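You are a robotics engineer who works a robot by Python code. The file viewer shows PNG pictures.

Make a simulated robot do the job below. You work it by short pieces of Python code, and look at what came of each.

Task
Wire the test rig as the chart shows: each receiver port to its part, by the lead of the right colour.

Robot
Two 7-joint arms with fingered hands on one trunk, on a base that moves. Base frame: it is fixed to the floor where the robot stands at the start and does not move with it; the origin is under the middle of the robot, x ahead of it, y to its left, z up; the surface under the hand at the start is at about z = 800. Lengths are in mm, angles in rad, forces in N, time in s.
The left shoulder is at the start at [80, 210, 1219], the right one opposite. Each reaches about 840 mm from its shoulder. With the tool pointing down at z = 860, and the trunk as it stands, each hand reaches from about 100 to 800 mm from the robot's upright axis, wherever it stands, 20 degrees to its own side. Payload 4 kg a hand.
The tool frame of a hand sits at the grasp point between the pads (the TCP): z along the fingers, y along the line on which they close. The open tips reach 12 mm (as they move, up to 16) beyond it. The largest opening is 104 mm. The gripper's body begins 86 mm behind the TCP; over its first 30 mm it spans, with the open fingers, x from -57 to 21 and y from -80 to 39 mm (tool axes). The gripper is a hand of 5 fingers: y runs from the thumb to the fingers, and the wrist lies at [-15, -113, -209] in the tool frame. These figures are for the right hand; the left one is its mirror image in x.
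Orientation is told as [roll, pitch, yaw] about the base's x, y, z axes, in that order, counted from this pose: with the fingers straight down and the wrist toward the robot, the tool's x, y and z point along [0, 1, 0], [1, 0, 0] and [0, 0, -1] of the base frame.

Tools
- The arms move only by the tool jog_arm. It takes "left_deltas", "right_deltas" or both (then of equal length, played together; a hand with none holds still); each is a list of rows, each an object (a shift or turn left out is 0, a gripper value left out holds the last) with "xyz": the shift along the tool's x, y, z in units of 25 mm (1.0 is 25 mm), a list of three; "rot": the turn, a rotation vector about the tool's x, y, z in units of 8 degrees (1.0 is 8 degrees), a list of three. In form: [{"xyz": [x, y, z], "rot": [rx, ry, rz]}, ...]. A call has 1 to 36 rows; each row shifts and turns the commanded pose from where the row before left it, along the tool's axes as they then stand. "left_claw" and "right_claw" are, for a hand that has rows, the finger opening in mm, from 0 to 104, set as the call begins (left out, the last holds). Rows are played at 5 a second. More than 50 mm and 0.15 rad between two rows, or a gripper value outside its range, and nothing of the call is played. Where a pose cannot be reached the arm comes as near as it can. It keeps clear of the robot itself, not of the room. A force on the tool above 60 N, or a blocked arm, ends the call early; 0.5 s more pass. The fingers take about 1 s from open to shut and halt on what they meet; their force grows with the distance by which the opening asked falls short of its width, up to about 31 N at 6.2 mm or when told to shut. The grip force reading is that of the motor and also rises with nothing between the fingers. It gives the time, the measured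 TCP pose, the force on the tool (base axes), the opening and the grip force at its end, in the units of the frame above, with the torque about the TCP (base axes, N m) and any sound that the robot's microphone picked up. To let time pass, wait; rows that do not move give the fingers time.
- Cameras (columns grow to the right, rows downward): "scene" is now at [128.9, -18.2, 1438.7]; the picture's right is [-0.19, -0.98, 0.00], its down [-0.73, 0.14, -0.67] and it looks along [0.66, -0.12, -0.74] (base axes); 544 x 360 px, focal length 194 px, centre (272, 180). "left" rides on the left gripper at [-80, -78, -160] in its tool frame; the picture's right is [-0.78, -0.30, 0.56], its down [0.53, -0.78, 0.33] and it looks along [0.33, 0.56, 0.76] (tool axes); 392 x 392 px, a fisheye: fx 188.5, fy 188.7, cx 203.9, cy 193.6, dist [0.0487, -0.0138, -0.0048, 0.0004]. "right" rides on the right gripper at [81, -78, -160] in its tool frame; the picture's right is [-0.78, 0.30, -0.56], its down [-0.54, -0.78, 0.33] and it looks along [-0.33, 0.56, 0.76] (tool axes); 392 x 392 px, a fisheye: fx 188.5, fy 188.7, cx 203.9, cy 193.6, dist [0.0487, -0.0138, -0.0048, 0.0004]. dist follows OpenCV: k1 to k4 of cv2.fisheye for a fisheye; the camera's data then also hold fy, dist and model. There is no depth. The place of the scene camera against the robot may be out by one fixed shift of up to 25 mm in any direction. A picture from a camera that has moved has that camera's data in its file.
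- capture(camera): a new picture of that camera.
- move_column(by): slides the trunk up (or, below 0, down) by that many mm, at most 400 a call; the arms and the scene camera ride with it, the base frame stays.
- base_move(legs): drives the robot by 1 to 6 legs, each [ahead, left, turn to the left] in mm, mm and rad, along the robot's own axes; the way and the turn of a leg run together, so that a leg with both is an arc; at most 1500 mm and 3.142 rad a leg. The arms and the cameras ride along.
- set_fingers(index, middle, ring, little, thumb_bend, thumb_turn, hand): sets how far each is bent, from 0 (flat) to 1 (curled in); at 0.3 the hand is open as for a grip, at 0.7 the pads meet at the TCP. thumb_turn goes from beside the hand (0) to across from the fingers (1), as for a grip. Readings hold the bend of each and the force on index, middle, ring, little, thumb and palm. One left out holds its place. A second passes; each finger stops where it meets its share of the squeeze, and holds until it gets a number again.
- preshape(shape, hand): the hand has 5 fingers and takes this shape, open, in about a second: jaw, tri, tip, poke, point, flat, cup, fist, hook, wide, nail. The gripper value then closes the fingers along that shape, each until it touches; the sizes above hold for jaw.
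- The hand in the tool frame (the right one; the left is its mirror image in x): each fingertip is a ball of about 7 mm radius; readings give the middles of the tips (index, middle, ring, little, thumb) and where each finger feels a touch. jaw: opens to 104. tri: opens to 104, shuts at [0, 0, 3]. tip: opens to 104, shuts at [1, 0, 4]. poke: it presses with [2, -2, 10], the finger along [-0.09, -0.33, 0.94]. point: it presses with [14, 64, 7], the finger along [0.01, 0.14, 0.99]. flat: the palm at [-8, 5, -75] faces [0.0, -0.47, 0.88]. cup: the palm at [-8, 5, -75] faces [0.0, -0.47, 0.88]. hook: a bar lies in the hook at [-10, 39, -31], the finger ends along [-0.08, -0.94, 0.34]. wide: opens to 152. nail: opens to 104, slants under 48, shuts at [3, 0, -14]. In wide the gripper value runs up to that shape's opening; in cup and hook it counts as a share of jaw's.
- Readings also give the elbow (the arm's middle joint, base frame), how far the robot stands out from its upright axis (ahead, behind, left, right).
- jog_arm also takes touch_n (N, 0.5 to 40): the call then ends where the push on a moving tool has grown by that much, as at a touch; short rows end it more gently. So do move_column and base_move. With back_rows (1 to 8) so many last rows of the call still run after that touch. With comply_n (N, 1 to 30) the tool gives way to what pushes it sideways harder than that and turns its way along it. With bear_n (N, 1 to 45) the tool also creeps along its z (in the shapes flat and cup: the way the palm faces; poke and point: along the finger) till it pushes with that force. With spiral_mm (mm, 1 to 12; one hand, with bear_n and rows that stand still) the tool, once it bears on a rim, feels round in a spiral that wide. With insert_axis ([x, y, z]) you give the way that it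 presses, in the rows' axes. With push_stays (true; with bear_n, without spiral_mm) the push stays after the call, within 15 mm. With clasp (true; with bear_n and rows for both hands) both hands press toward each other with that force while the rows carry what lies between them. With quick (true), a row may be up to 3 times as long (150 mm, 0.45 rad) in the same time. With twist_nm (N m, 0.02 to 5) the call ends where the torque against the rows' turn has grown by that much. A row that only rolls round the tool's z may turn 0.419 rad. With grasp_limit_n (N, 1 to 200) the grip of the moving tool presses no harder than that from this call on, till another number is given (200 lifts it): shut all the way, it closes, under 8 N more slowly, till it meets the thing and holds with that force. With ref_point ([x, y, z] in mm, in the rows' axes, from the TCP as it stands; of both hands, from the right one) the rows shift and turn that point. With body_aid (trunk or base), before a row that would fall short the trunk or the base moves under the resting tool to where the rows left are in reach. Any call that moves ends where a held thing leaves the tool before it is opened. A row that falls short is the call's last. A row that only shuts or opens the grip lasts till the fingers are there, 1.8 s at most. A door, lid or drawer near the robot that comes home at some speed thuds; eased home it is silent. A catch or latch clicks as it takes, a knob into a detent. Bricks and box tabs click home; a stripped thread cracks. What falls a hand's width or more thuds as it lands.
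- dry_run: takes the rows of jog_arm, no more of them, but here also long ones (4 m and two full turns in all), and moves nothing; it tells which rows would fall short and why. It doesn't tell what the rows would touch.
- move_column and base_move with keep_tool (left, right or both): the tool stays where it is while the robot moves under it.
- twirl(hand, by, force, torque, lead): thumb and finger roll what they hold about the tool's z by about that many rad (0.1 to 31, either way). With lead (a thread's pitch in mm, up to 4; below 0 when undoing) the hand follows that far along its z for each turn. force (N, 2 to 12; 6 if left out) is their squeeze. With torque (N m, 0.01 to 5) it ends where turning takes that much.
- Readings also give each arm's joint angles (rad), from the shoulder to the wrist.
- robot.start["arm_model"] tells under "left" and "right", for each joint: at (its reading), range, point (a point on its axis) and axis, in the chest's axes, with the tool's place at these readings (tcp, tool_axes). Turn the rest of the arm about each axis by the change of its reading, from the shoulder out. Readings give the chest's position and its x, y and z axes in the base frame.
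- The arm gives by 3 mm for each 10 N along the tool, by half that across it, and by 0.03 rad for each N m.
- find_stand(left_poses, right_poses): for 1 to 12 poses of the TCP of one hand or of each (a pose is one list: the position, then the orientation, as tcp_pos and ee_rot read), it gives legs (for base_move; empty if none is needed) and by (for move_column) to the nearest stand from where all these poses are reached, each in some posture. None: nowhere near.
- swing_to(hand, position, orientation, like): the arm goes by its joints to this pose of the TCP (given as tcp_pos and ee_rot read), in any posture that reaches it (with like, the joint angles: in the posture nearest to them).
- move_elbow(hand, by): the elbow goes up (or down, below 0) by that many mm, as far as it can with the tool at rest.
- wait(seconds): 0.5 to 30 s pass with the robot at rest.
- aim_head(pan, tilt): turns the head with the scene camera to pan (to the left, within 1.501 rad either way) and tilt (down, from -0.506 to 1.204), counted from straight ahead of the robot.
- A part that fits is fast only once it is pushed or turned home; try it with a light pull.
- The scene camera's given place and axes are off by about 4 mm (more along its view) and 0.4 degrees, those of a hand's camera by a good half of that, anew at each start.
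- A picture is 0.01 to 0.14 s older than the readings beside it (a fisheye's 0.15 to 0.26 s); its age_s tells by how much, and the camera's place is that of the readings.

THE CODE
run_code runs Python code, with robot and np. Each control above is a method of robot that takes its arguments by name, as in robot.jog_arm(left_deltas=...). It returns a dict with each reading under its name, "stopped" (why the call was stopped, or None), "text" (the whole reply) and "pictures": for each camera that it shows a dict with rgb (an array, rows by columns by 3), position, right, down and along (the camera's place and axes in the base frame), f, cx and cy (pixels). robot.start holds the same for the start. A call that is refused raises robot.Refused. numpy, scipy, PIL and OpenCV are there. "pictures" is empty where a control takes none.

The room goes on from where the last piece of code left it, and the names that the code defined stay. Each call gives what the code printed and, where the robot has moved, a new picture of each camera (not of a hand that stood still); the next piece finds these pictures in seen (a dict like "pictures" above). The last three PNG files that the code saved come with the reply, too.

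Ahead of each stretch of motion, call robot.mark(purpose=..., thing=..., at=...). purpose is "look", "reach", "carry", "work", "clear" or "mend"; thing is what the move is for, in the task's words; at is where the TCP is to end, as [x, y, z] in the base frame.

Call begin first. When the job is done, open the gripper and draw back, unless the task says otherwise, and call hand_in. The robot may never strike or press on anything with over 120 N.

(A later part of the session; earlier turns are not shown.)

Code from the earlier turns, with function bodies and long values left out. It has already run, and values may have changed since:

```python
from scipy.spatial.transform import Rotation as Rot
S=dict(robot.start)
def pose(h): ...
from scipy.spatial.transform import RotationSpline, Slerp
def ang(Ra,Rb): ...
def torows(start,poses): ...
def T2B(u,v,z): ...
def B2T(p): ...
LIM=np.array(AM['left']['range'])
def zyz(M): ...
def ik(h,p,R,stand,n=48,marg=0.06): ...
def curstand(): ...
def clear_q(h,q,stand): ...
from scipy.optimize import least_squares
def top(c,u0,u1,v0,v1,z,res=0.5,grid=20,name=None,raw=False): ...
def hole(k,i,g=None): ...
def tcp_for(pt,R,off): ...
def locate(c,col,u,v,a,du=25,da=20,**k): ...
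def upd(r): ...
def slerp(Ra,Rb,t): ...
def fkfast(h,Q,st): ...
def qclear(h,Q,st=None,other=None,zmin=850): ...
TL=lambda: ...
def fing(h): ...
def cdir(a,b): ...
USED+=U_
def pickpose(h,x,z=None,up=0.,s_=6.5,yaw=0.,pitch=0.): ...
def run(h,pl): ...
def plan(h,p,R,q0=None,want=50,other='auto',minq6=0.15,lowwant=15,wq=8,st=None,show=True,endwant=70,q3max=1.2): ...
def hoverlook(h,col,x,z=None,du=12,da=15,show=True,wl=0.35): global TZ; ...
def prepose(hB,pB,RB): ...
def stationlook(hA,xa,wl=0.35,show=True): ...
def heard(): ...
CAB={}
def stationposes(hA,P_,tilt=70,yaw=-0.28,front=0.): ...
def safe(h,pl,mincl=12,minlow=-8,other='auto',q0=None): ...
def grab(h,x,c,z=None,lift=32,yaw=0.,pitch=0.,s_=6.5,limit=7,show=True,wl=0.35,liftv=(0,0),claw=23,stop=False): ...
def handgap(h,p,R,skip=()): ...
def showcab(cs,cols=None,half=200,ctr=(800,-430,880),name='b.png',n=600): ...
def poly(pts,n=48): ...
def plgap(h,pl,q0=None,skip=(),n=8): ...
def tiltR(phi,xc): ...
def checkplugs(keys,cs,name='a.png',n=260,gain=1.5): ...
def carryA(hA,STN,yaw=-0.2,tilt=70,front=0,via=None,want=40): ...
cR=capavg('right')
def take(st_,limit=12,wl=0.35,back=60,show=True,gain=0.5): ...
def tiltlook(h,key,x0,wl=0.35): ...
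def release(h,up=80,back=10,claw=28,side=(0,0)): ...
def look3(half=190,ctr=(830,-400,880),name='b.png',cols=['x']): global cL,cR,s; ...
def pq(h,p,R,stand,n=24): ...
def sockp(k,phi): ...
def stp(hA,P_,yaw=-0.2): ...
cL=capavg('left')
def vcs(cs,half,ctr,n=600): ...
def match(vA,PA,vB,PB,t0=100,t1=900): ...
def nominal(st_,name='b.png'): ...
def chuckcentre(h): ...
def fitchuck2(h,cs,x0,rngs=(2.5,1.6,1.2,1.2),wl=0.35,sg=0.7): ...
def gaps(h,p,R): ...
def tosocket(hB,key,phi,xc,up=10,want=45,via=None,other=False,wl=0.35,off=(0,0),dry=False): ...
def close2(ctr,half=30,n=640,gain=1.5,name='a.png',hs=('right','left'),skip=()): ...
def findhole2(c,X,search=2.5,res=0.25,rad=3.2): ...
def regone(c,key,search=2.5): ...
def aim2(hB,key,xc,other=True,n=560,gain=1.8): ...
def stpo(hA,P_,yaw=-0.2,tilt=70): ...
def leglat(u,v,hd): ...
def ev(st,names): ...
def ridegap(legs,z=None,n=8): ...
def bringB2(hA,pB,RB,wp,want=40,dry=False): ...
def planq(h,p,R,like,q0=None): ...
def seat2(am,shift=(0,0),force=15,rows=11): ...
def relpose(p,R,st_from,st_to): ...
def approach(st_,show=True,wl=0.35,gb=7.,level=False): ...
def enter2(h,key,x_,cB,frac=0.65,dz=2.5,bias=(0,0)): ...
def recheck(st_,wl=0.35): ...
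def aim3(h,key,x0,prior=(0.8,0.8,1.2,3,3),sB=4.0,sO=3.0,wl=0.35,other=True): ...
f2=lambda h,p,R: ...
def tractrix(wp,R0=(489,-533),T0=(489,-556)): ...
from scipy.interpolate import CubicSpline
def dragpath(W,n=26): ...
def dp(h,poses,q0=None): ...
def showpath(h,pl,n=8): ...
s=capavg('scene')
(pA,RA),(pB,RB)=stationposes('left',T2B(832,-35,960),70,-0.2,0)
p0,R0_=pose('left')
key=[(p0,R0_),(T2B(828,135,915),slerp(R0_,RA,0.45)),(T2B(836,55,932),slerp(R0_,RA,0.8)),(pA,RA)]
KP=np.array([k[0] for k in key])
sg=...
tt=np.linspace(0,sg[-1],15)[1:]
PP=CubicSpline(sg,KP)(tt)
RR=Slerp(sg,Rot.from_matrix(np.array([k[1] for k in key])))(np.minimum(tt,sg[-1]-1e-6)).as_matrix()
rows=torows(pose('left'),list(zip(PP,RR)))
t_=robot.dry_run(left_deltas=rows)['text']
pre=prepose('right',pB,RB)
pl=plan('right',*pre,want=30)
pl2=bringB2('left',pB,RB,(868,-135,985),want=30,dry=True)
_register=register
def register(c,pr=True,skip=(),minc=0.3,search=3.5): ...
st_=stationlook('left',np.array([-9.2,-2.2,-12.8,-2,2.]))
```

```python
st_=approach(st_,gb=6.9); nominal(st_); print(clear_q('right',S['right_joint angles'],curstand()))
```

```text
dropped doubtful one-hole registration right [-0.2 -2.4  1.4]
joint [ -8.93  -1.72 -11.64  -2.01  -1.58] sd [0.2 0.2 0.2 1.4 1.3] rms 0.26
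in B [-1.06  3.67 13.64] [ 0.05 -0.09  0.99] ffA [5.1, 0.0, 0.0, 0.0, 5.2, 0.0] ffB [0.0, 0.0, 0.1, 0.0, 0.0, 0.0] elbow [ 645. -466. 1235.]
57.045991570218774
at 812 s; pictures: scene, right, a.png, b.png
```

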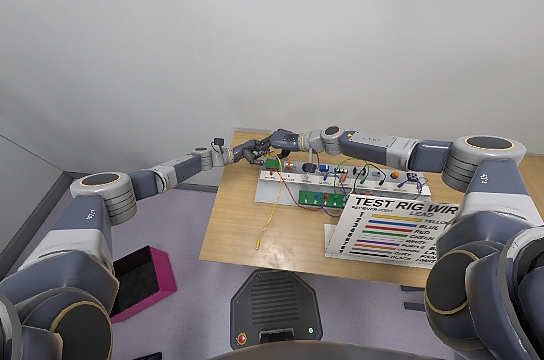

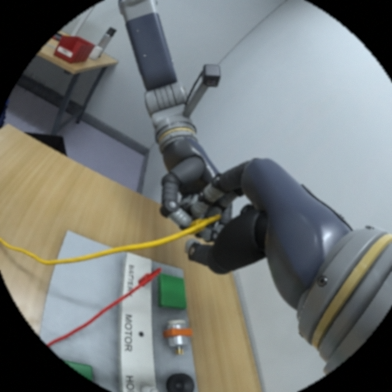

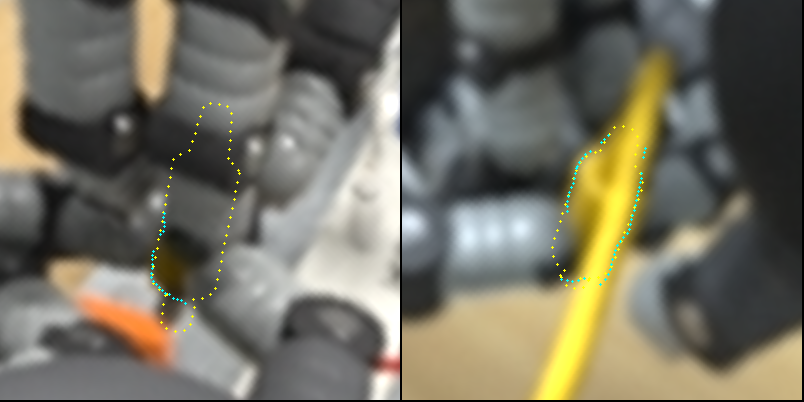

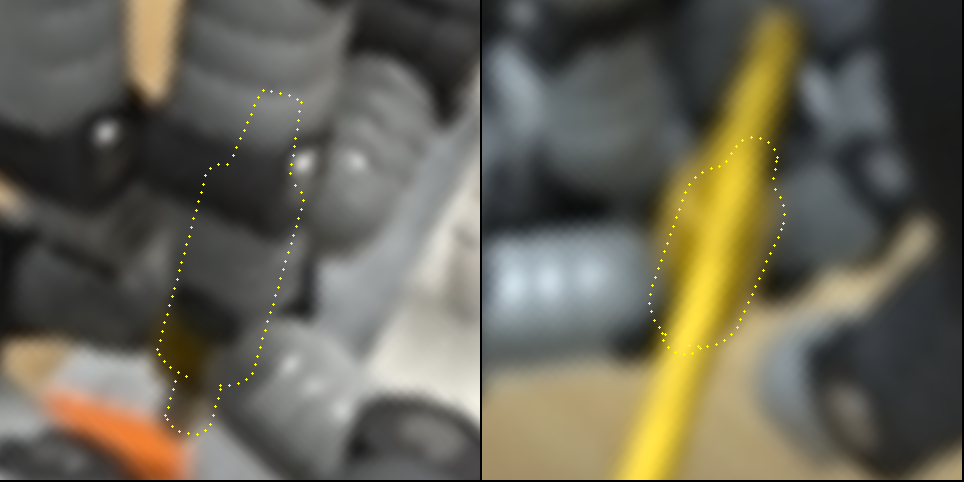

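```python
st_['inB']=np.array([-0.9,3.4,13.2]); xc=take(st_,gain=0.95,back=90); print(xc); del CAB['tmp']
H=hole('S',2); tipc=xc[:3]+TL()*cdir(*xc[3:])
for phi in (75,90,105):
    R=tiltR(phi,xc); print(phi,pq('right',tcp_for(H,R,tipc),R,curstand()),[{k:v for k,v in gaps('right',tcp_for(H+[0,0,dz],R,tipc),R).items() if v<25} for dz in (-10,20)])
pl=tosocket('right',('S',2),95,xc,up=12,want=40,via=[(838,-118,935,92)],dry=True)
```

```text
err [-0.9  1.6  2.8]
right tips [8.8, 7.8, 4.0] [-9.1, 6.7, 4.4] [-0.1, -11.5, 1.7] touch [[6.3, 4.9, 4.9], [-5.3, 4.8, 6.8], None, None, [0.9, -5.5, 3.4]] ff [5.6, 4.1, 0.0, 0.0, 7.1, 0.1] w 4.4 gf 11.2 F [0.01, 0.98, 0.97]
right tips [9.1, 7.9, 4.1] [-8.9, 6.1, 3.6] [0.5, -10.4, 3.3] touch [[5.3, 4.8, 4.7], [-5.1, 2.8, 5.2], None, None, [1.2, -7.3, 2.9]] ff [6.4, 4.3, 0.0, 0.0, 7.8, 0.0] w 3.8 gf 8.4 F [0.5, 0.1, -0.4]
dropped doubtful one-hole registration left [ 0.7  1.6 -0.4]
chuck [-0.29 -1.62  8.67 -4.2  -5.56] sd [0.2 0.3 0.2 1.4 1.9] rms 0.32 tip in tool [-1.75 -3.55 28.52]
[-0.29 -1.62  8.67 -4.2  -5.56]
75 (np.float64(77.12915955502726), np.float64(0.932627950305346)) [{'white': 15.0}, {}]
90 (np.float64(82.46864276193952), np.float64(0.7163195849574815)) [{'white': 12.0, 'red': 17.0}, {'white': 22.0, 'red': 20.0}]
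105 (np.float64(75.64747391483289), np.float64(0.4283232960534464)) [{'white': 18.0, 'red': 10.0}, {'red': 16.0}]
direct q [ 0.48  1.45 -2.14  1.03 -0.61  0.73  1.77] E [ 682. -416. 1303.] cl [ 57.  67.  77.  81.  87.  94. 103. 113.] low [92. 84. 78. 72. 68. 66. 65. 66.] [[823.0, -50.0, 962.0], [822.0, -63.0, 951.0], [825.0, -78.0, 943.0], [830.0, -97.0, 937.0]]
direct q [ 0.4   1.22 -2.12  0.68 -0.44  0.91  1.45] E [ 675. -392. 1237.] cl [113. 113. 115. 111. 104.  95.  87.  78.] low [66. 56. 46. 36. 26. 16.  5. -5.] [[840.0, -118.0, 927.0], [840.0, -118.0, 912.0], [840.0, -119.0, 897.0], [838.0, -121.0, 882.0]]
   gap white [131 124 116 109 101  94  88  83  81  73  65  57  49  41  33  26  20]
   gap red [59 49 40 31 26 25 30 40 53 50 46 42 39 32 25 19 15]
at 820 s; pictures: scene, right, left, b.png
```

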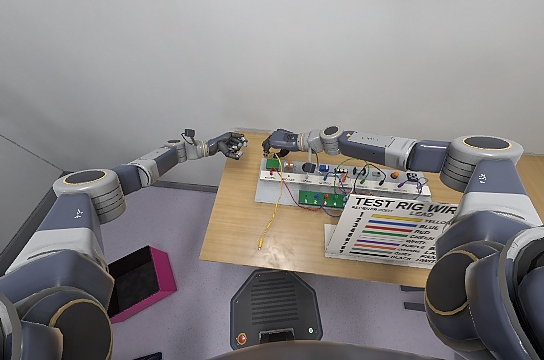

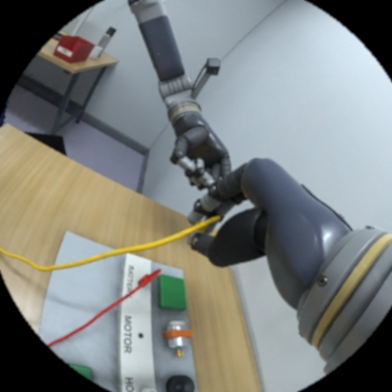

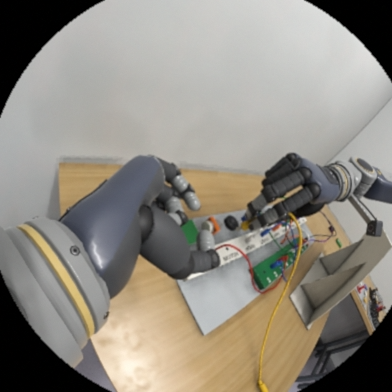

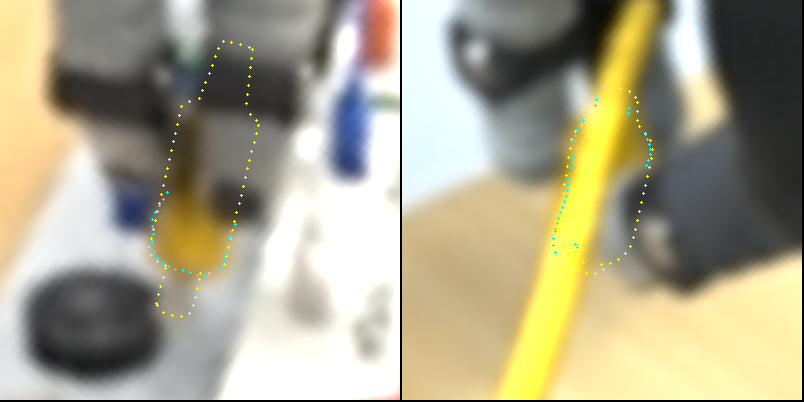

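```python
xc=np.array([0.4,0.0,9.5,-2,-3.]); tipc=xc[:3]+20*cdir(*xc[3:])
pl=tosocket('right',('S',2),90,xc,up=12,want=40,via=[(838,-120,930,90)],dry=True)
robot.mark(purpose='carry',thing='the yellow plug to the motor socket',at=list(tcp_for(H,tiltR(90,xc),tipc))); run('right',pl); fing('right')
x_,cB,cO=aim3('right',('S',2),xc)
```

```text
direct q [ 0.46  1.47 -2.22  1.04 -0.5   0.67  1.73] E [ 684. -411. 1313.] cl [ 57.  67.  78.  81.  88.  96. 104. 114.] low [92. 82. 74. 68. 63. 60. 60. 61.] [[822.0, -51.0, 960.0], [821.0, -64.0, 947.0], [823.0, -81.0, 937.0], [829.0, -99.0, 932.0]]
direct q [ 0.44  1.28 -2.2   0.83 -0.42  0.73  1.54] E [ 678. -401. 1255.] cl [114. 115. 116. 116. 109. 102.  95.  89.] low [61. 52. 43. 34. 25. 16.  6. -4.] [[839.0, -120.0, 923.0], [840.0, -120.0, 909.0], [839.0, -121.0, 896.0], [838.0, -122.0, 882.0]]
   gap white [131 123 114 106  97  89  83  78  75  68  61  54  47  40  33  26  21]
   gap red [59 47 36 27 21 21 28 39 52 50 46 42 37 31 25 20 16]
right at [ 835.4 -124.3  865.5] elbow [ 679. -409. 1257.] dq 0.05 []
right tips [9.1, 7.9, 4.1] [-9.2, 7.0, 4.0] [-0.3, -11.1, 2.6] touch [[5.4, 4.4, 4.3], [-4.5, 4.2, 4.7], None, None, [0.4, -4.8, 3.0]] ff [5.9, 4.4, 0.0, 0.0, 7.1, 0.0] w 2.7 gf 8.1 F [0.4, -0.8, -0.3]
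right seen off [ 0.28 -0.92] reg [ 0.  -0.7  0.2] [0.8 0.1 0.1] 0.86
left seen off [0.64 0.19] reg [ 0.2  0.3 -0.1] [-0.5  0.4 -0.1] 0.54
chuck [-0.3  -0.55  9.11 -3.02 -3.63] sd [0.3 0.3 0.5 1.2 1.5] rms 0.27 tip in tool [-1.35 -1.81 29.04]
tip-hole [-0.19  0.74 12.46] axis [ 0.02 -0.01 -1.  ]
kept [-1.26  1.53 12.11]
at 822 s; pictures: scene, right, a.png
```

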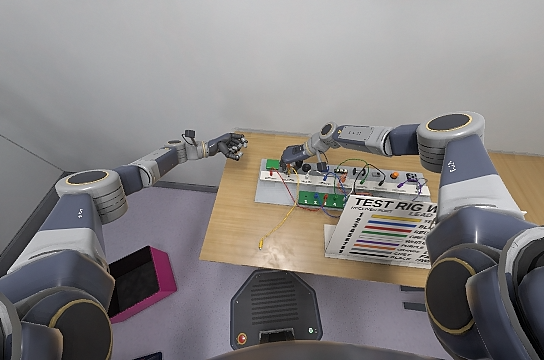

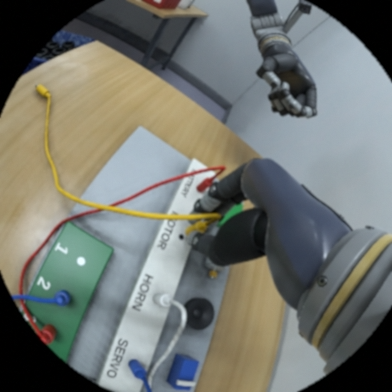

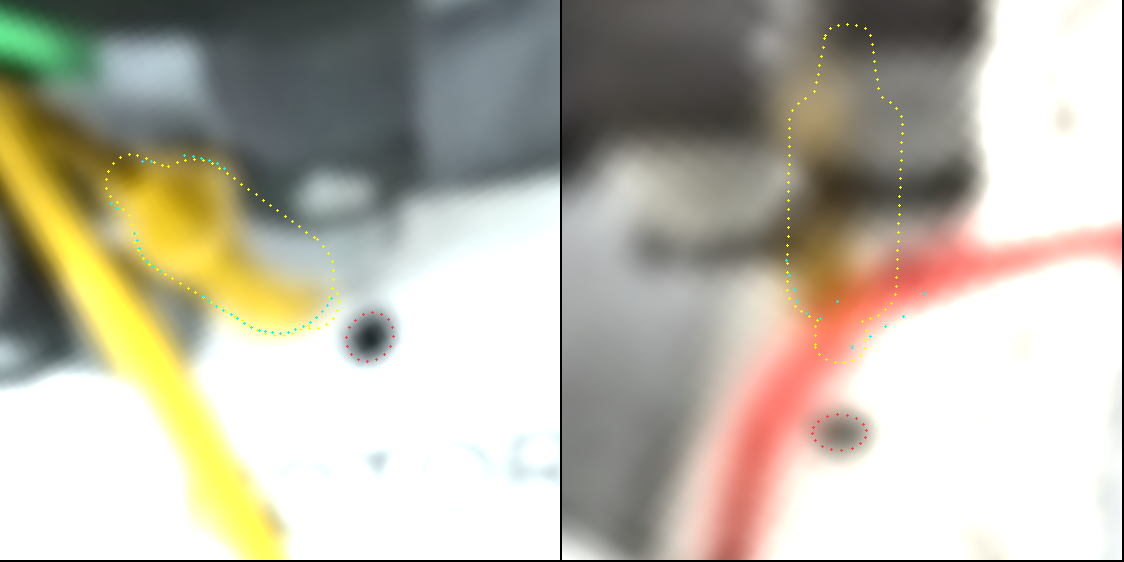

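```python
am,t=enter2('right',('S',2),x_,cB,frac=0.5)
if t[2]<-2.4 and np.hypot(*S['right_ft_force'][:2])<3: ok,t=seat2(am,(0,0),force=15); print(B2T(S['right_elbow']))
```

```text
no holes
tip-hole [ 2.77 -0.26 -3.94] holes 0 F [0.0, -0.4, 0.6] ff [8.7, 7.0, 0.0, 0.0, 10.6, 0.0] [] | stopped in row 6 (right hand): the force on the tool changed by as much as was asked; the commanded pose now lies on the row's line, as far along as the tool got
elbow [ 676. -403. 1239.]
no holes
tip-hole [  0.16  -0.57 -10.03] holes 0 F [0.0, -1.6, 11.44] ff [9.6, 7.4, 0.0, 0.0, 15.0, 0.0] ['heard: snap'] | None
True
right tips [9.0, 6.6, 3.5] [-8.2, 6.4, 3.0] [0.0, -10.9, 3.0] touch [[6.1, 4.3, 4.2], [-4.1, 4.4, 5.6], None, None, [0.9, -6.0, 3.0]] ff [9.6, 7.4, 0.0, 0.0, 15.0, 0.0] w 3.3 gf 12.0 F [0.0, -1.6, 11.44]
[ 674.27 -397.25 1231.6 ]
at 828 s; pictures: scene, right
```

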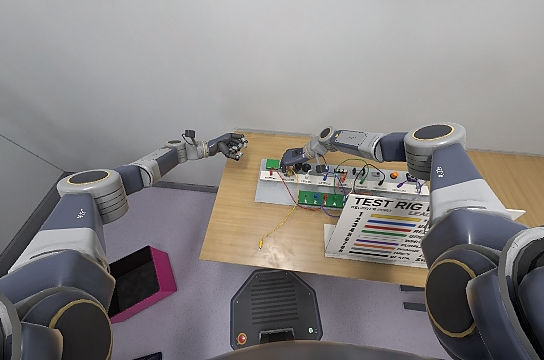

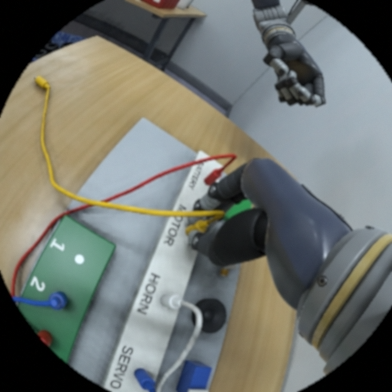

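```python
USED.append(('S',2)); release('right',up=145,back=40,claw=25,side=(5,-25))
look3(half=220,ctr=(700,-80,850)); print(B2T(pose('right')[0]),B2T(S['right_elbow']),B2T(pose('left')[0]),S['left_joint angles'])
xy2,_=locate(s,'yellow',562,-25,180,du=20,da=35) if False else (None,None)
top(s,480,900,-260,120,807,0.5,20,'a.png');
```

```text
F [-0.4, 0.4, -0.7] [0.1, 0.0, 0.0, 0.0, 0.1, 0.1]
no holes
no holes
[ 879.99 -149.43  986.2 ] [ 679.81 -429.67 1329.5 ] [840.68  42.12 962.2 ] [0.412, 1.061, -1.909, 0.457, 0.03, 1.103, 2.391]
at 832 s; pictures: scene, right, b.png, a.png
```

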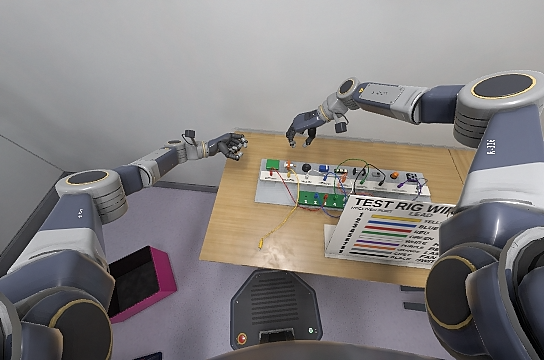

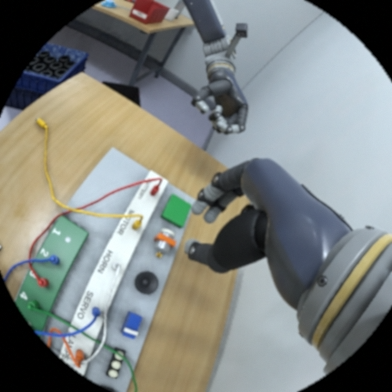

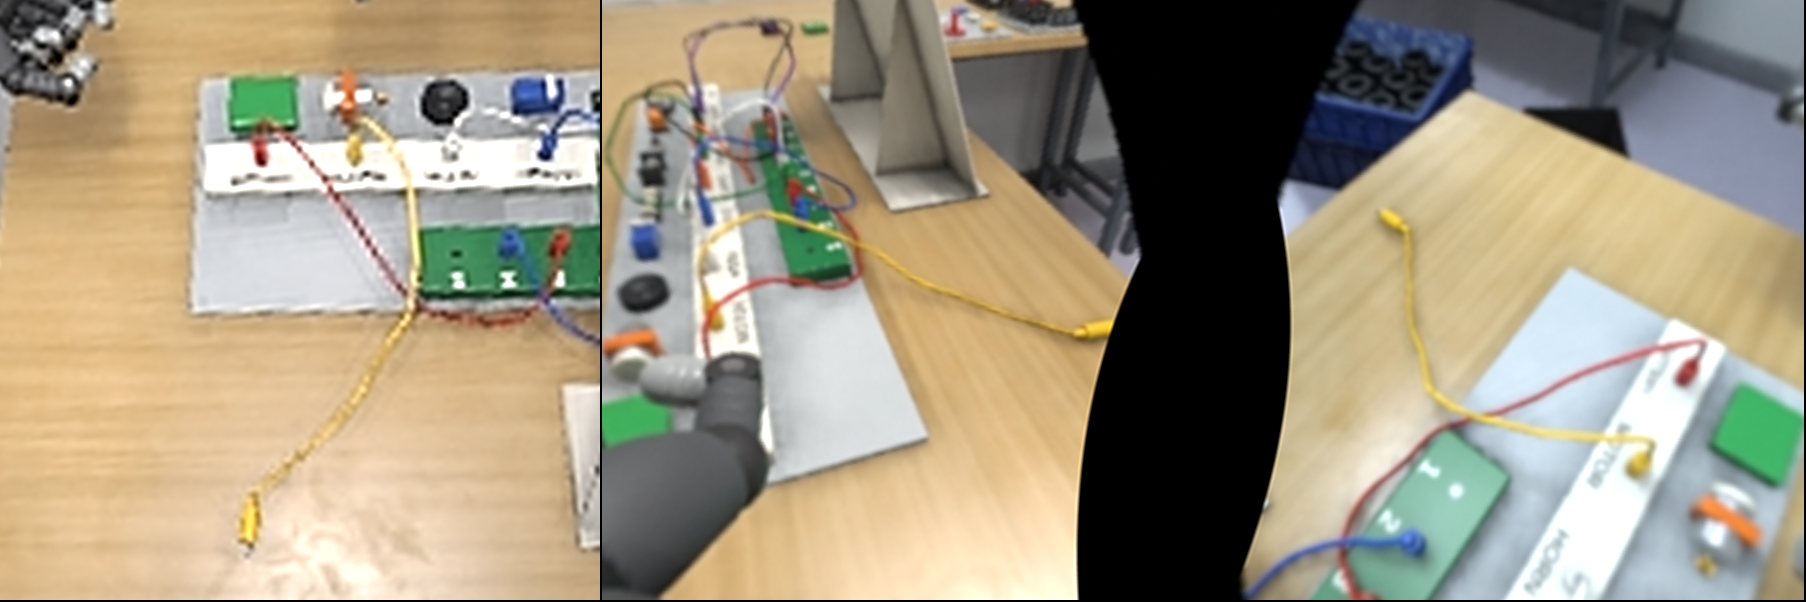

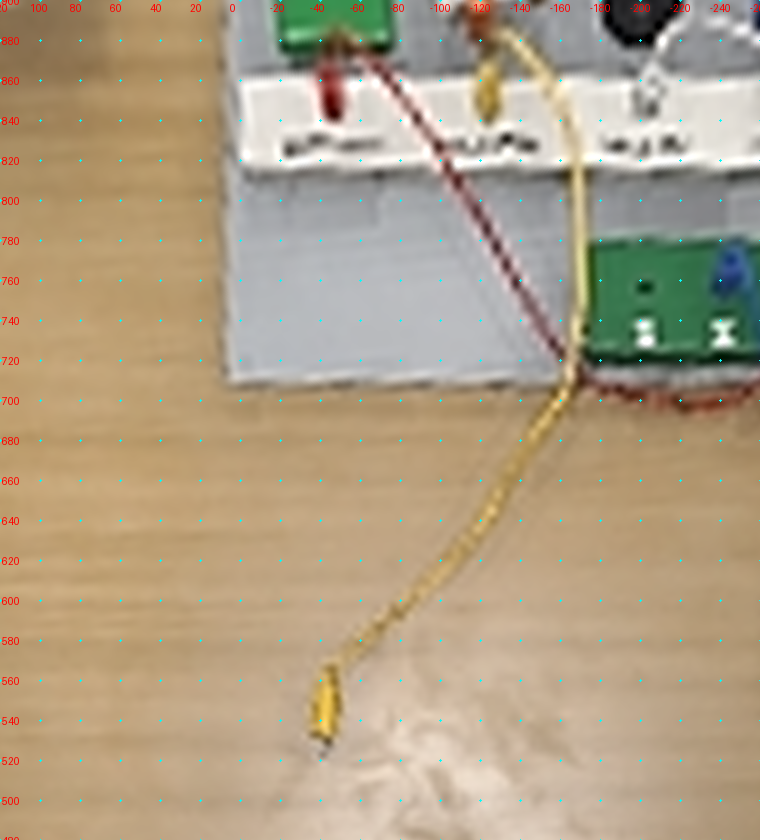

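```python
CAB['yellow']=poly([(834,-124,859),(828,-130,890),(795,-155,898),(750,-166,875),(700,-160,838),(660,-135,812),(615,-102,804),(568,-47,806)]); showcab([s,cL,cR],['yellow'],half=220,ctr=(700,-80,850))
xy2=np.array([544,-43,174.])
for y in (0,-10,-20): print(y,[f2('left',*pickpose('left',xy2,up=u_,yaw=y)) for u_ in (0,55)])
pl=plan('left',*pickpose('left',xy2,up=55,yaw=-5),want=45,lowwant=10); showpath('left',pl,6)
```

```text
0 ['89/1.3', '97/1.5']
-10 ['99/1.4', '110/1.5']
-20 ['100/1.4', '111/1.6']
direct q [-0.49  1.35 -2.45  1.5  -1.68  1.33  0.16] E [ 600.   22. 1284.] cl [154. 116. 133. 121. 130. 102.  82. 105.] low [117.  55.  38.  48.  34.  28.  30.  39.] [[748.0, -43.0, 925.0], [628.0, -76.0, 873.0], [563.0, -55.0, 844.0], [543.0, -37.0, 838.0]]
cl [154. 120. 125. 124. 118.  82. 105.] 
low [117.  52.  48.  39.  29.  29.  39.] 
 [[836.0, 43.0, 967.0], [733.0, -51.0, 918.0], [639.0, -76.0, 877.0], [578.0, -63.0, 851.0], [551.0, -44.0, 839.0], [542.0, -36.0, 839.0], [537.0, -40.0, 849.0]]
   gap yellow [177  97  78  59  38  26  24  32  47]
at 832 s; pictures: b.png
```

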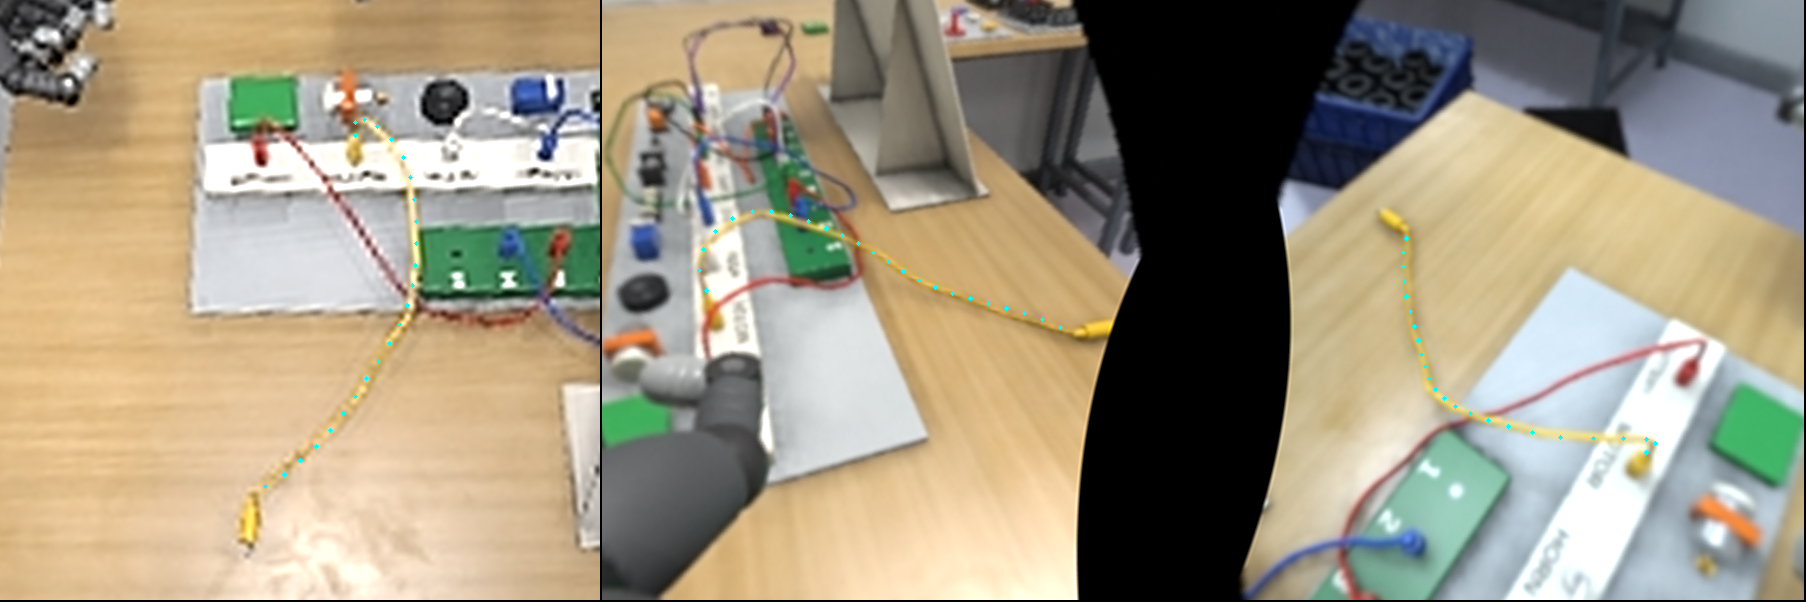

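```python
robot.mark(purpose='reach',thing='the other plug of the yellow lead',at=list(pickpose('left',xy2)[0]))
run('left',safe('left',pl)); xk,ch=hoverlook('left','yellow',xy2); print(S['left_joint angles'])
```

```text
left at [534.4 -40.7 849.2] elbow [ 606.   41. 1262.] dq 0.10 []
yellow search [542.5 -43.  174. ] 0.77 fit [542.56 -42.27 174.63] 0.28
[-0.421, 1.286, -2.363, 1.524, -1.787, 1.435, 0.169]
at 835 s; pictures: scene, left, a.png
```

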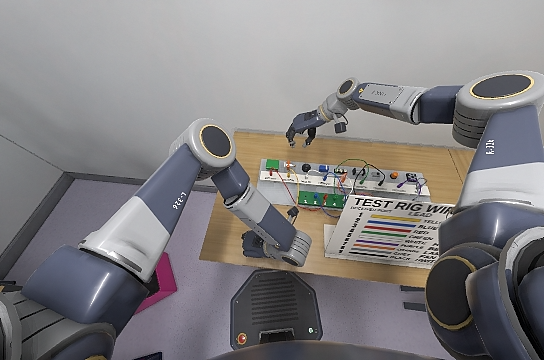

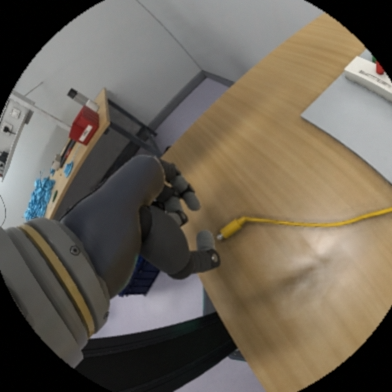

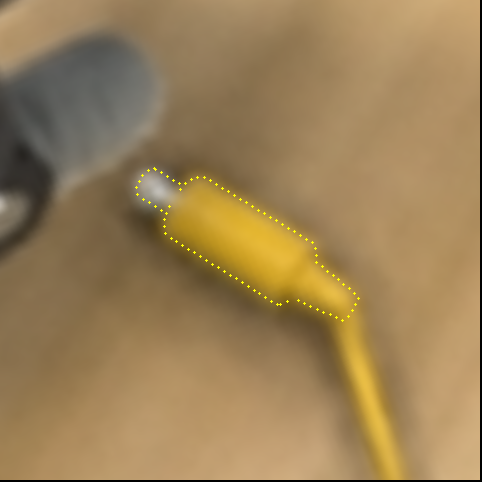

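```python
xa=grab('left',xk,ch,s_=6.3,yaw=-2,liftv=(12,3),lift=48); print(xa,S['left_joint angles'],B2T(S['left_elbow']))
CAB['yellow']=CAB['yellow'][:16]
(pA,RA),(pB,RB)=stationposes('left',T2B(838,-20,962),70,-0.2,0); p,R=pose('left')
a3,e3=planq('left',pA,RA,[0.36,1.0,-1.87,0.65,0.02,0.85,2.35]); qm=(np.array(S['left_joint angles'])+a3[2])/2
a2,e2=planq('left',T2B(680,-10,930),slerp(R,RA,0.5),qm); print(a2[2].round(2),e2,a3[2].round(2),e3)
showpath('left',[a3]); showpath('left',[a2,a3],5)
```

```text
down [539.27 -23.24 806.68 535.41 -60.75 807.71] [2.3, 0.0, 0.0, 0.0, 1.1, 0.0] [-0.29, -0.15, 0.59]
shut [5.0, 0.1, 0.0, 0.1, 4.4, 0.0] 8.2
left tips [-3.7, 10.0, -13.4]  [-2.3, -13.3, -15.1] touch [[-3.7, 5.2, -13.9], None, None, None, [-2.4, -7.8, -14.5]] ff [5.6, 0.1, 0.0, 0.0, 5.3, 0.1] w 6.9 gf 7.0 F [0.7, -0.5, 0.0]
own [ -8.77  -1.77 -12.23  -4.6    1.87] sd [0.8 0.8 1.4 6.  3.2] rms 0.20
[ -8.77  -1.77 -12.23  -4.6    1.87] [-0.358, 1.236, -2.309, 1.459, -1.815, 1.475, 0.136] [ 603.23   63.68 1246.2 ]
[ 0.88  0.96 -2.09  1.87  0.25 -0.95  2.19] [ 413.  322. 1169.] [ 0.32  1.01 -1.84  0.53  0.    0.94  2.37] [ 524.  236. 1176.]
cl [ 97.  82.  94. 131. 115. 107. 111.  93.  99.] 
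low [33. 23. 19. 22. 31. 47. 36. 47. 79.] 
 [[543.0, -38.0, 843.0], [536.0, -39.0, 833.0], [533.0, -49.0, 829.0], [539.0, -69.0, 832.0], [561.0, -93.0, 843.0], [604.0, -114.0, 862.0], [670.0, -120.0, 888.0], [752.0, -96.0, 919.0], [838.0, -31.0, 950.0]]
   gap red [188 172 166 154 132  93  53  22  59]
cl [ 97. 128. 119.  43. 158. 169. 173. 134. 113. 102.  99.] 
low [ 33.  21.  77. 125. 126.  89.  56.  54.  54.  60.  79.] 
 [[543.0, -38.0, 843.0], [445.0, -106.0, 835.0], [458.0, -197.0, 891.0], [564.0, -217.0, 947.0], [668.0, -136.0, 960.0], [681.0, -10.0, 931.0], [749.0, -26.0, 919.0], [801.0, -36.0, 918.0], [833.0, -41.0, 924.0], [845.0, -40.0, 935.0], [838.0, -31.0, 950.0]]
   gap red [188 197 230 222 202 171 152 108 133  89  54  32  28  31  37  46  59]
at 842 s; pictures: scene, left, b.png
```

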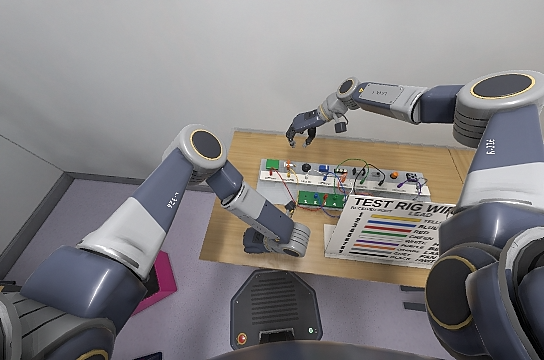

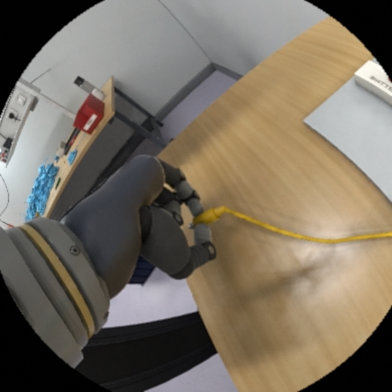

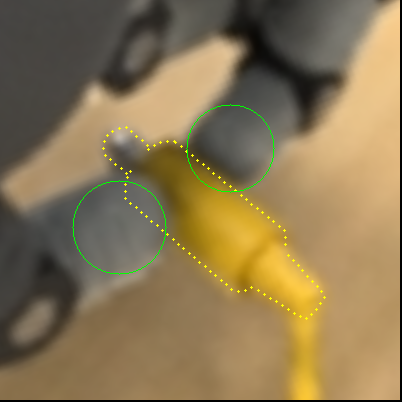

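```python
(pA,RA),(pB,RB)=stationposes('left',T2B(855,-170,963),70,-0.17,0); p,R=pose('left')
def spline(key,n):
    KP=np.array([k[0] for k in key]); sg=np.r_[0,np.cumsum(np.linalg.norm(np.diff(KP,axis=0),axis=1)+200*np.array([ang(a_[1],b_[1]) for a_,b_ in zip(key[:-1],key[1:])]))]
    tt=np.linspace(0,sg[-1],n+1)[1:]; return list(zip(CubicSpline(sg,KP)(tt),Slerp(sg,Rot.from_matrix(np.array([k[1] for k in key])))(np.minimum(tt,sg[-1]-1e-6)).as_matrix()))
print(np.degrees(ang(R,RA)))
key=[(p,R),(T2B(560,-75,880),slerp(R,RA,0.25)),(T2B(600,-150,935),slerp(R,RA,0.55)),(T2B(710,-185,960),slerp(R,RA,0.83)),(pA,RA)]
poses=spline(key,32)
def dp2(h,poses,q0):
    L_=[]
    for p_,R_ in poses:
        Q,E,Sh,W=ik(h,p_,R_,curstand(),72,0.06); L_.append(Q[Q[:,1]>0.1] if len(Q) else Q)
    if any(len(l)==0 for l in L_): print('gaps',[i for i,l in enumerate(L_) if len(l)==0]); return
    C=((L_[0]-q0)**2).sum(1); bk=[]
    for a,b in zip(L_[:-1],L_[1:]):
        D=C[:,None]+((a[:,None]-b[None])**2).sum(2); bk.append(D.argmin(0)); C=D.min(0)
    i=C.argmin(); out=[L_[-1][i]]
    for l,b in zip(L_[-2::-1],bk[::-1]): i=b[i]; out.append(l[i])
    return np.array(out[::-1])
Qd=dp2('left',poses,np.array(S['left_joint angles'])); print(np.abs(np.diff(Qd,axis=0)).max(1).round(2)); print(Qd[::4].round(2))
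cl,p_,lo=qclear('left',Qd,None,None); print(cl.round()); print([round(handgap('left',*k)) for k in poses])
rows=torows(pose('left'),poses); print(max(np.linalg.norm(r_['xyz']) for r_ in rows)*25,max(np.linalg.norm(r_['rot']) for r_ in rows)*np.radians(8)); print(robot.dry_run(left_deltas=rows)['text'][:600])
```

```text
111.06766595028802
[0.07 0.08 0.08 0.08 0.08 0.06 0.07 0.07 0.07 0.06 0.07 2.54 0.08 0.08 0.08 0.08 0.09 0.09 0.09 0.1  0.13 0.12 0.14 0.16 0.16 0.18 0.18 0.16 0.16 0.17 0.22]
[[-0.33  1.25 -2.31  1.51 -1.89  1.45  0.14]
 [-0.27  1.32 -2.36  1.75 -2.2   1.38  0.24]
 [-0.24  1.36 -2.39  1.88 -2.48  1.34  0.29]
 [ 1.01  0.31 -2.27  1.93 -0.29 -1.32  2.07]
 [ 0.95  0.37 -2.13  1.88 -0.14 -1.01  1.93]
 [ 0.8   0.44 -1.87  1.73  0.17 -0.66  1.65]
 [ 0.53  0.69 -1.72  1.44  0.71 -0.27  1.34]
 [ 0.15  1.16 -2.16  1.03  1.06  0.36  1.7 ]]
[106. 120. 113. 103.  94.  87.  80.  75.  72.  69.  69.  70.  72.  77.  84.  93. 103. 103. 104. 107. 112. 118. 125. 134. 145. 150. 137. 124. 113. 105.  98.
  90.]
[174, 188, 187, 185, 184, 181, 176, 171, 166, 162, 157, 153, 150, 146, 139, 130, 121, 112, 104, 96, 88, 81, 74, 68, 61, 52, 43, 36, 31, 33, 37, 42]
18.554632790534693 0.0809667594308273
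left hand would fall short: row 16, 17, 18, 19, 20, 21, 22, 23, 24, 25, 26, 27, 28, 29, 30, 31, 32 (row 16: joint 3, 5 at its end (1 is at the shoulder); short by 9.0 mm and 0.052 rad; another posture of the arm reaches the last pose; with body_aid the robot looks for a place from which the rows are in reach)
left fingertips at the last pose, as now bent (base frame): [[881.0, -44.0, 957.0], [870.0, 2.0, 961.0], [868.0, 14.0, 948.0], [868.0, 24.0, 938.0], [858.0, -42.0, 956.0]]
at 842 s; pictures: scene
```

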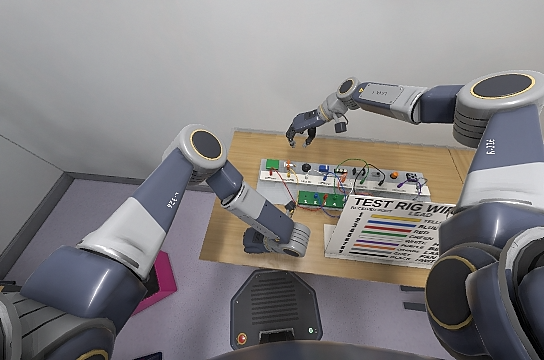

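```python
q0=np.array(S['left_joint angles']); a3,e3=planq('left',pA,RA,[0.0,1.0,-1.9,0.5,0.0,0.9,2.3]); print(a3[2].round(2),e3)
def descr(QQ):
    PP,RR,_=fkfast('left',QQ,curstand()); cl,_,lo=qclear('left',QQ,None,None)
    for p_,R_,c_ in zip(PP,RR,cl):
        hinge=p_+R_@np.array([-31,-2,-13.]); d_=B2T(-R_[:,0]); z_=B2T(R_[:,2])
        print(B2T(hinge).round(),'dS2 %.0f'%np.linalg.norm(hinge-hole('S',2)-[0,0,45]),'rear hd %.0f el %.0f'%(np.degrees(np.arctan2(d_[1],d_[0])),np.degrees(np.arcsin(d_[2]))),'fingers',z_.round(1),'cl %.0f gap %.0f'%(c_,handgap('left',p_,R_)))
descr(q0+(a3[2]-q0)*np.linspace(0,1,9)[:,None])
def fq(qm):
    PP,RR,_=fkfast('left',qm[None],curstand()); return np.r_[(B2T(PP[0])-[615,-165,935])/10,(qm-(0.55*q0+0.45*a3[2]))*3]
qm=least_squares(fq,0.55*q0+0.45*a3[2],bounds=(LIM[:,0]+.1,LIM[:,1]-.1)).x; print(qm.round(2))
descr(np.vstack([q0+(qm-q0)*np.linspace(0,1,6)[:,None],qm+(a3[2]-qm)*np.linspace(0,1,7)[1:,None]]))
```

```text
[-0.02  0.98 -1.72  0.5   0.12  0.66  2.33] [ 554.  158. 1168.]
[573. -44. 856.] dS2 273 rear hd -7 el 0 fingers [ 0. -0. -1.] cl 97 gap 165
[554. -49. 844.] dS2 291 rear hd 25 el -0 fingers [ 0.  -0.1 -1. ] cl 73 gap 162
[535. -69. 839.] dS2 306 rear hd 58 el -2 fingers [ 0.1 -0.1 -1. ] cl 66 gap 160
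[ 524. -105.  844.] dS2 312 rear hd 91 el -3 fingers [ 0.  -0.1 -1. ] cl 80 gap 142
[ 533. -155.  861.] dS2 303 rear hd 125 el 1 fingers [-0.1 -0.1 -1. ] cl 42 gap 123
[ 572. -204.  889.] dS2 275 rear hd 156 el 12 fingers [-0.3 -0.2 -0.9] cl 26 gap 74
[ 645. -237.  925.] dS2 226 rear hd -175 el 29 fingers [-0.4 -0.4 -0.8] cl 100 gap 55
[ 745. -233.  960.] dS2 167 rear hd -146 el 49 fingers [-0.4 -0.7 -0.6] cl 97 gap 29
[ 854. -179.  984.] dS2 129 rear hd -100 el 70 fingers [-0.2 -0.9 -0.3] cl 90 gap 44
[-0.12  1.33 -1.94  1.08 -0.89  1.21  1.14]
[573. -44. 856.] dS2 273 rear hd -7 el 0 fingers [ 0. -0. -1.] cl 97 gap 165
[576. -47. 862.] dS2 269 rear hd 17 el 2 fingers [ 0.1 -0.1 -1. ] cl 74 gap 165
[578. -58. 872.] dS2 265 rear hd 41 el 1 fingers [ 0.1 -0.1 -1. ] cl 65 gap 153
[580. -76. 888.] dS2 259 rear hd 66 el -2 fingers [ 0.1 -0.1 -1. ] cl 73 gap 141
[ 587. -103.  911.] dS2 251 rear hd 90 el -5 fingers [ 0.1 -0.1 -1. ] cl 98 gap 130
[ 604. -135.  944.] dS2 242 rear hd 114 el -6 fingers [ 0.  -0.1 -1. ] cl 62 gap 120
[ 609. -172.  951.] dS2 244 rear hd 137 el -2 fingers [-0.1 -0.2 -1. ] cl 54 gap 111
[ 631. -205.  963.] dS2 237 rear hd 159 el 8 fingers [-0.2 -0.3 -0.9] cl 59 gap 101
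[ 671. -228.  978.] dS2 222 rear hd 178 el 22 fingers [-0.3 -0.4 -0.8] cl 110 gap 90
[ 725. -234.  989.] dS2 195 rear hd -162 el 38 fingers [-0.4 -0.6 -0.7] cl 137 gap 73
[ 789. -219.  992.] dS2 162 rear hd -139 el 55 fingers [-0.3 -0.8 -0.5] cl 112 gap 52
[ 854. -179.  984.] dS2 129 rear hd -100 el 70 fingers [-0.2 -0.9 -0.3] cl 90 gap 44
at 842 s; pictures: none, as the robot has not moved
```

```python
Q,E,Sh,W_=ik('left',pA,RA,curstand(),72,0.08); ok=(Q[:,1]>0.1)&(Q[:,5]<0)&(Q[:,4]<0)
for q,e in zip(Q[ok],E[ok]): print(q.round(2),B2T(e).round())
q1=Q[ok][np.linalg.norm(Q[ok]-q0,axis=1).argmin()]; print(q1.round(2)); descr(q0+(q1-q0)*np.linspace(0,1,11)[:,None])
```

```text
[-0.51  1.15  2.47  0.5  -0.59 -1.11 -0.95] [ 575.   -5. 1226.]
[-0.53  1.14  2.4   0.5  -0.52 -1.12 -0.93] [ 571.  -10. 1221.]
[-0.55  1.12  2.32  0.5  -0.44 -1.13 -0.91] [ 567.  -15. 1215.]
[-0.56  1.11  2.24  0.5  -0.37 -1.14 -0.89] [ 563.  -19. 1210.]
[-0.58  1.09  2.16  0.5  -0.29 -1.15 -0.86] [ 558.  -22. 1204.]
[-0.59  1.07  2.08  0.5  -0.22 -1.15 -0.84] [ 554.  -25. 1198.]
[-0.6   1.05  2.01  0.5  -0.14 -1.16 -0.82] [ 549.  -27. 1191.]
[-0.61  1.03  1.93  0.5  -0.07 -1.16 -0.79] [ 544.  -29. 1185.]
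[-0.04  1.04 -1.96  0.5  -2.68 -0.68 -0.91] [ 568.  154. 1188.]
[-0.05  1.06 -2.04  0.5  -2.58 -0.69 -0.94] [ 572.  151. 1194.]
[-0.06  1.08 -2.12  0.5  -2.47 -0.7  -0.97] [ 576.  147. 1201.]
[-0.08  1.1  -2.2   0.5  -2.37 -0.71 -1.  ] [ 580.  143. 1207.]
[-0.09  1.12 -2.28  0.5  -2.27 -0.73 -1.02] [ 583.  138. 1213.]
[-0.11  1.13 -2.35  0.5  -2.17 -0.75 -1.04] [ 586.  133. 1218.]
[-0.13  1.15 -2.43  0.5  -2.07 -0.77 -1.05] [ 589.  127. 1223.]
[-0.09  1.12 -2.28  0.5  -2.27 -0.73 -1.02]
[573. -44. 856.] dS2 273 rear hd -7 el 0 fingers [ 0. -0. -1.] cl 97 gap 165
[603. -83. 828.] dS2 239 rear hd -9 el 1 fingers [-0.  -0.2 -1. ] cl 84 gap 133
[ 640. -122.  813.] dS2 203 rear hd -11 el 4 fingers [-0.  -0.4 -0.9] cl 81 gap 100
[ 681. -156.  810.] dS2 167 rear hd -15 el 9 fingers [-0.  -0.5 -0.8] cl 90 gap 50
[ 724. -184.  819.] dS2 136 rear hd -19 el 17 fingers [ 0.  -0.7 -0.7] cl 108 gap 3
[ 764. -204.  838.] dS2 111 rear hd -23 el 26 fingers [-0.  -0.8 -0.6] cl 105 gap -18
[ 799. -215.  864.] dS2 98 rear hd -28 el 36 fingers [-0.  -0.8 -0.5] cl 92 gap -10
[ 826. -218.  894.] dS2 97 rear hd -35 el 47 fingers [-0.  -0.9 -0.5] cl 85 gap -19
[ 844. -212.  926.] dS2 105 rear hd -47 el 57 fingers [-0.1 -0.9 -0.4] cl 83 gap -16
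[ 854. -199.  957.] dS2 116 rear hd -67 el 66 fingers [-0.1 -0.9 -0.4] cl 84 gap 14
[ 854. -179.  984.] dS2 129 rear hd -100 el 70 fingers [-0.2 -0.9 -0.3] cl 90 gap 44
at 842 s; pictures: none, as the robot has not moved
```

```python
(pA,RA),(pB,RB)=stationposes('left',T2B(838,-20,962),70,-0.2,0)
Q,E,Sh,W_=ik('left',pA,RA,curstand(),72,0.08); ok=(Q[:,1]>0.1)&(Q[:,5]<0)&(Q[:,4]<0)&(Q[:,2]<0); q1=Q[ok][np.linalg.norm(Q[ok]-q0,axis=1).argmin()]; print(q1.round(2))
def viaq(t,P_,w=2.5):
    qq=q0+(q1-q0)*t; Rt=slerp(pose('left')[1],RA,t)
    def fq(qm):
        PP,RR,_=fkfast('left',qm[None],curstand()); return np.r_[(B2T(PP[0])-P_)/8,(qm-qq)*w,Rot.from_matrix(RR[0]@Rt.T).as_rotvec()*3]
    qm=least_squares(fq,qq,bounds=(LIM[:,0]+.12,LIM[:,1]-.12)).x; PP,RR,_=fkfast('left',qm[None],curstand()); return (PP[0],RR[0],qm)
v1=viaq(0.45,[690,-15,935]); print(v1[2].round(2))
descr(np.vstack([q0+(v1[2]-q0)*np.linspace(0,1,6)[:,None],v1[2]+(q1-v1[2])*np.linspace(0,1,7)[1:,None]])); pl=[v1,(pA,RA,q1)]; showpath('left',pl,5)
```

```text
[ 0.22  1.14 -2.38  0.53 -2.44 -0.99 -0.95]
[ 0.23  1.69 -2.45  1.73 -2.15  0.57 -0.46]
[573. -44. 856.] dS2 273 rear hd -7 el 0 fingers [ 0. -0. -1.] cl 97 gap 165
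[614. -53. 862.] dS2 232 rear hd -11 el 2 fingers [-0.  -0.2 -1. ] cl 110 gap 160
[651. -55. 878.] dS2 196 rear hd -16 el 5 fingers [-0.  -0.3 -1. ] cl 137 gap 137
[682. -52. 900.] dS2 171 rear hd -22 el 9 fingers [-0.  -0.4 -0.9] cl 166 gap 127
[703. -42. 927.] dS2 165 rear hd -28 el 14 fingers [-0.  -0.5 -0.9] cl 176 gap 122
[714. -27. 956.] dS2 177 rear hd -36 el 19 fingers [-0.1 -0.6 -0.8] cl 183 gap 125
[763. -59. 956.] dS2 129 rear hd -38 el 30 fingers [-0.  -0.7 -0.7] cl 185 gap 62
[804. -76. 963.] dS2 109 rear hd -42 el 40 fingers [-0.  -0.8 -0.6] cl 186 gap 30
[833. -80. 973.] dS2 112 rear hd -48 el 50 fingers [-0.1 -0.9 -0.5] cl 176 gap 39
[849. -72. 980.] dS2 123 rear hd -58 el 60 fingers [-0.1 -0.9 -0.4] cl 167 gap 51
[850. -54. 984.] dS2 135 rear hd -76 el 67 fingers [-0.1 -0.9 -0.4] cl 168 gap 54
[837. -29. 983.] dS2 148 rear hd -102 el 70 fingers [-0.2 -0.9 -0.3] cl 150 gap 59
cl [ 97. 110. 137. 164. 170. 183. 148. 101.  77.  79.  99.] 
low [33. 36. 46. 64. 60. 68. 59. 53. 53. 56. 79.] 
 [[543.0, -38.0, 843.0], [584.0, -47.0, 848.0], [622.0, -49.0, 862.0], [654.0, -44.0, 882.0], [678.0, -33.0, 907.0], [691.0, -16.0, 934.0], [753.0, -56.0, 931.0], [803.0, -74.0, 937.0], [835.0, -74.0, 945.0], [847.0, -58.0, 950.0], [838.0, -31.0, 950.0]]
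   gap red [188 172 154 139 130 127 123 121 125  76  41  29  39  48  54  55  59]
at 842 s; pictures: none, as the robot has not moved
```

```python
robot.mark(purpose='carry',thing='the yellow plug, to the other hand',at=list(pA)); run('left',safe('left',pl)); fing('left'); print(S['left_joint angles']); look3(half=150,ctr=(790,-100,900))
```

```text
left at [837.8 -30.3 948.5] elbow [ 557.  231. 1223.] dq 0.05 []
left tips [-3.8, 9.2, -14.7]  [-3.6, -13.0, -15.1] touch [[-2.9, 4.6, -13.0], None, None, None, [-3.5, -6.9, -12.9]] ff [5.8, 0.0, 0.0, 0.0, 5.8, 0.0] w 6.7 gf 7.1 F [-0.2, -0.1, 0.1]
[0.253, 1.145, -2.365, 0.576, -2.463, -0.969, -0.977]
no holes
no holes
at 847 s; pictures: scene, left, b.png
```

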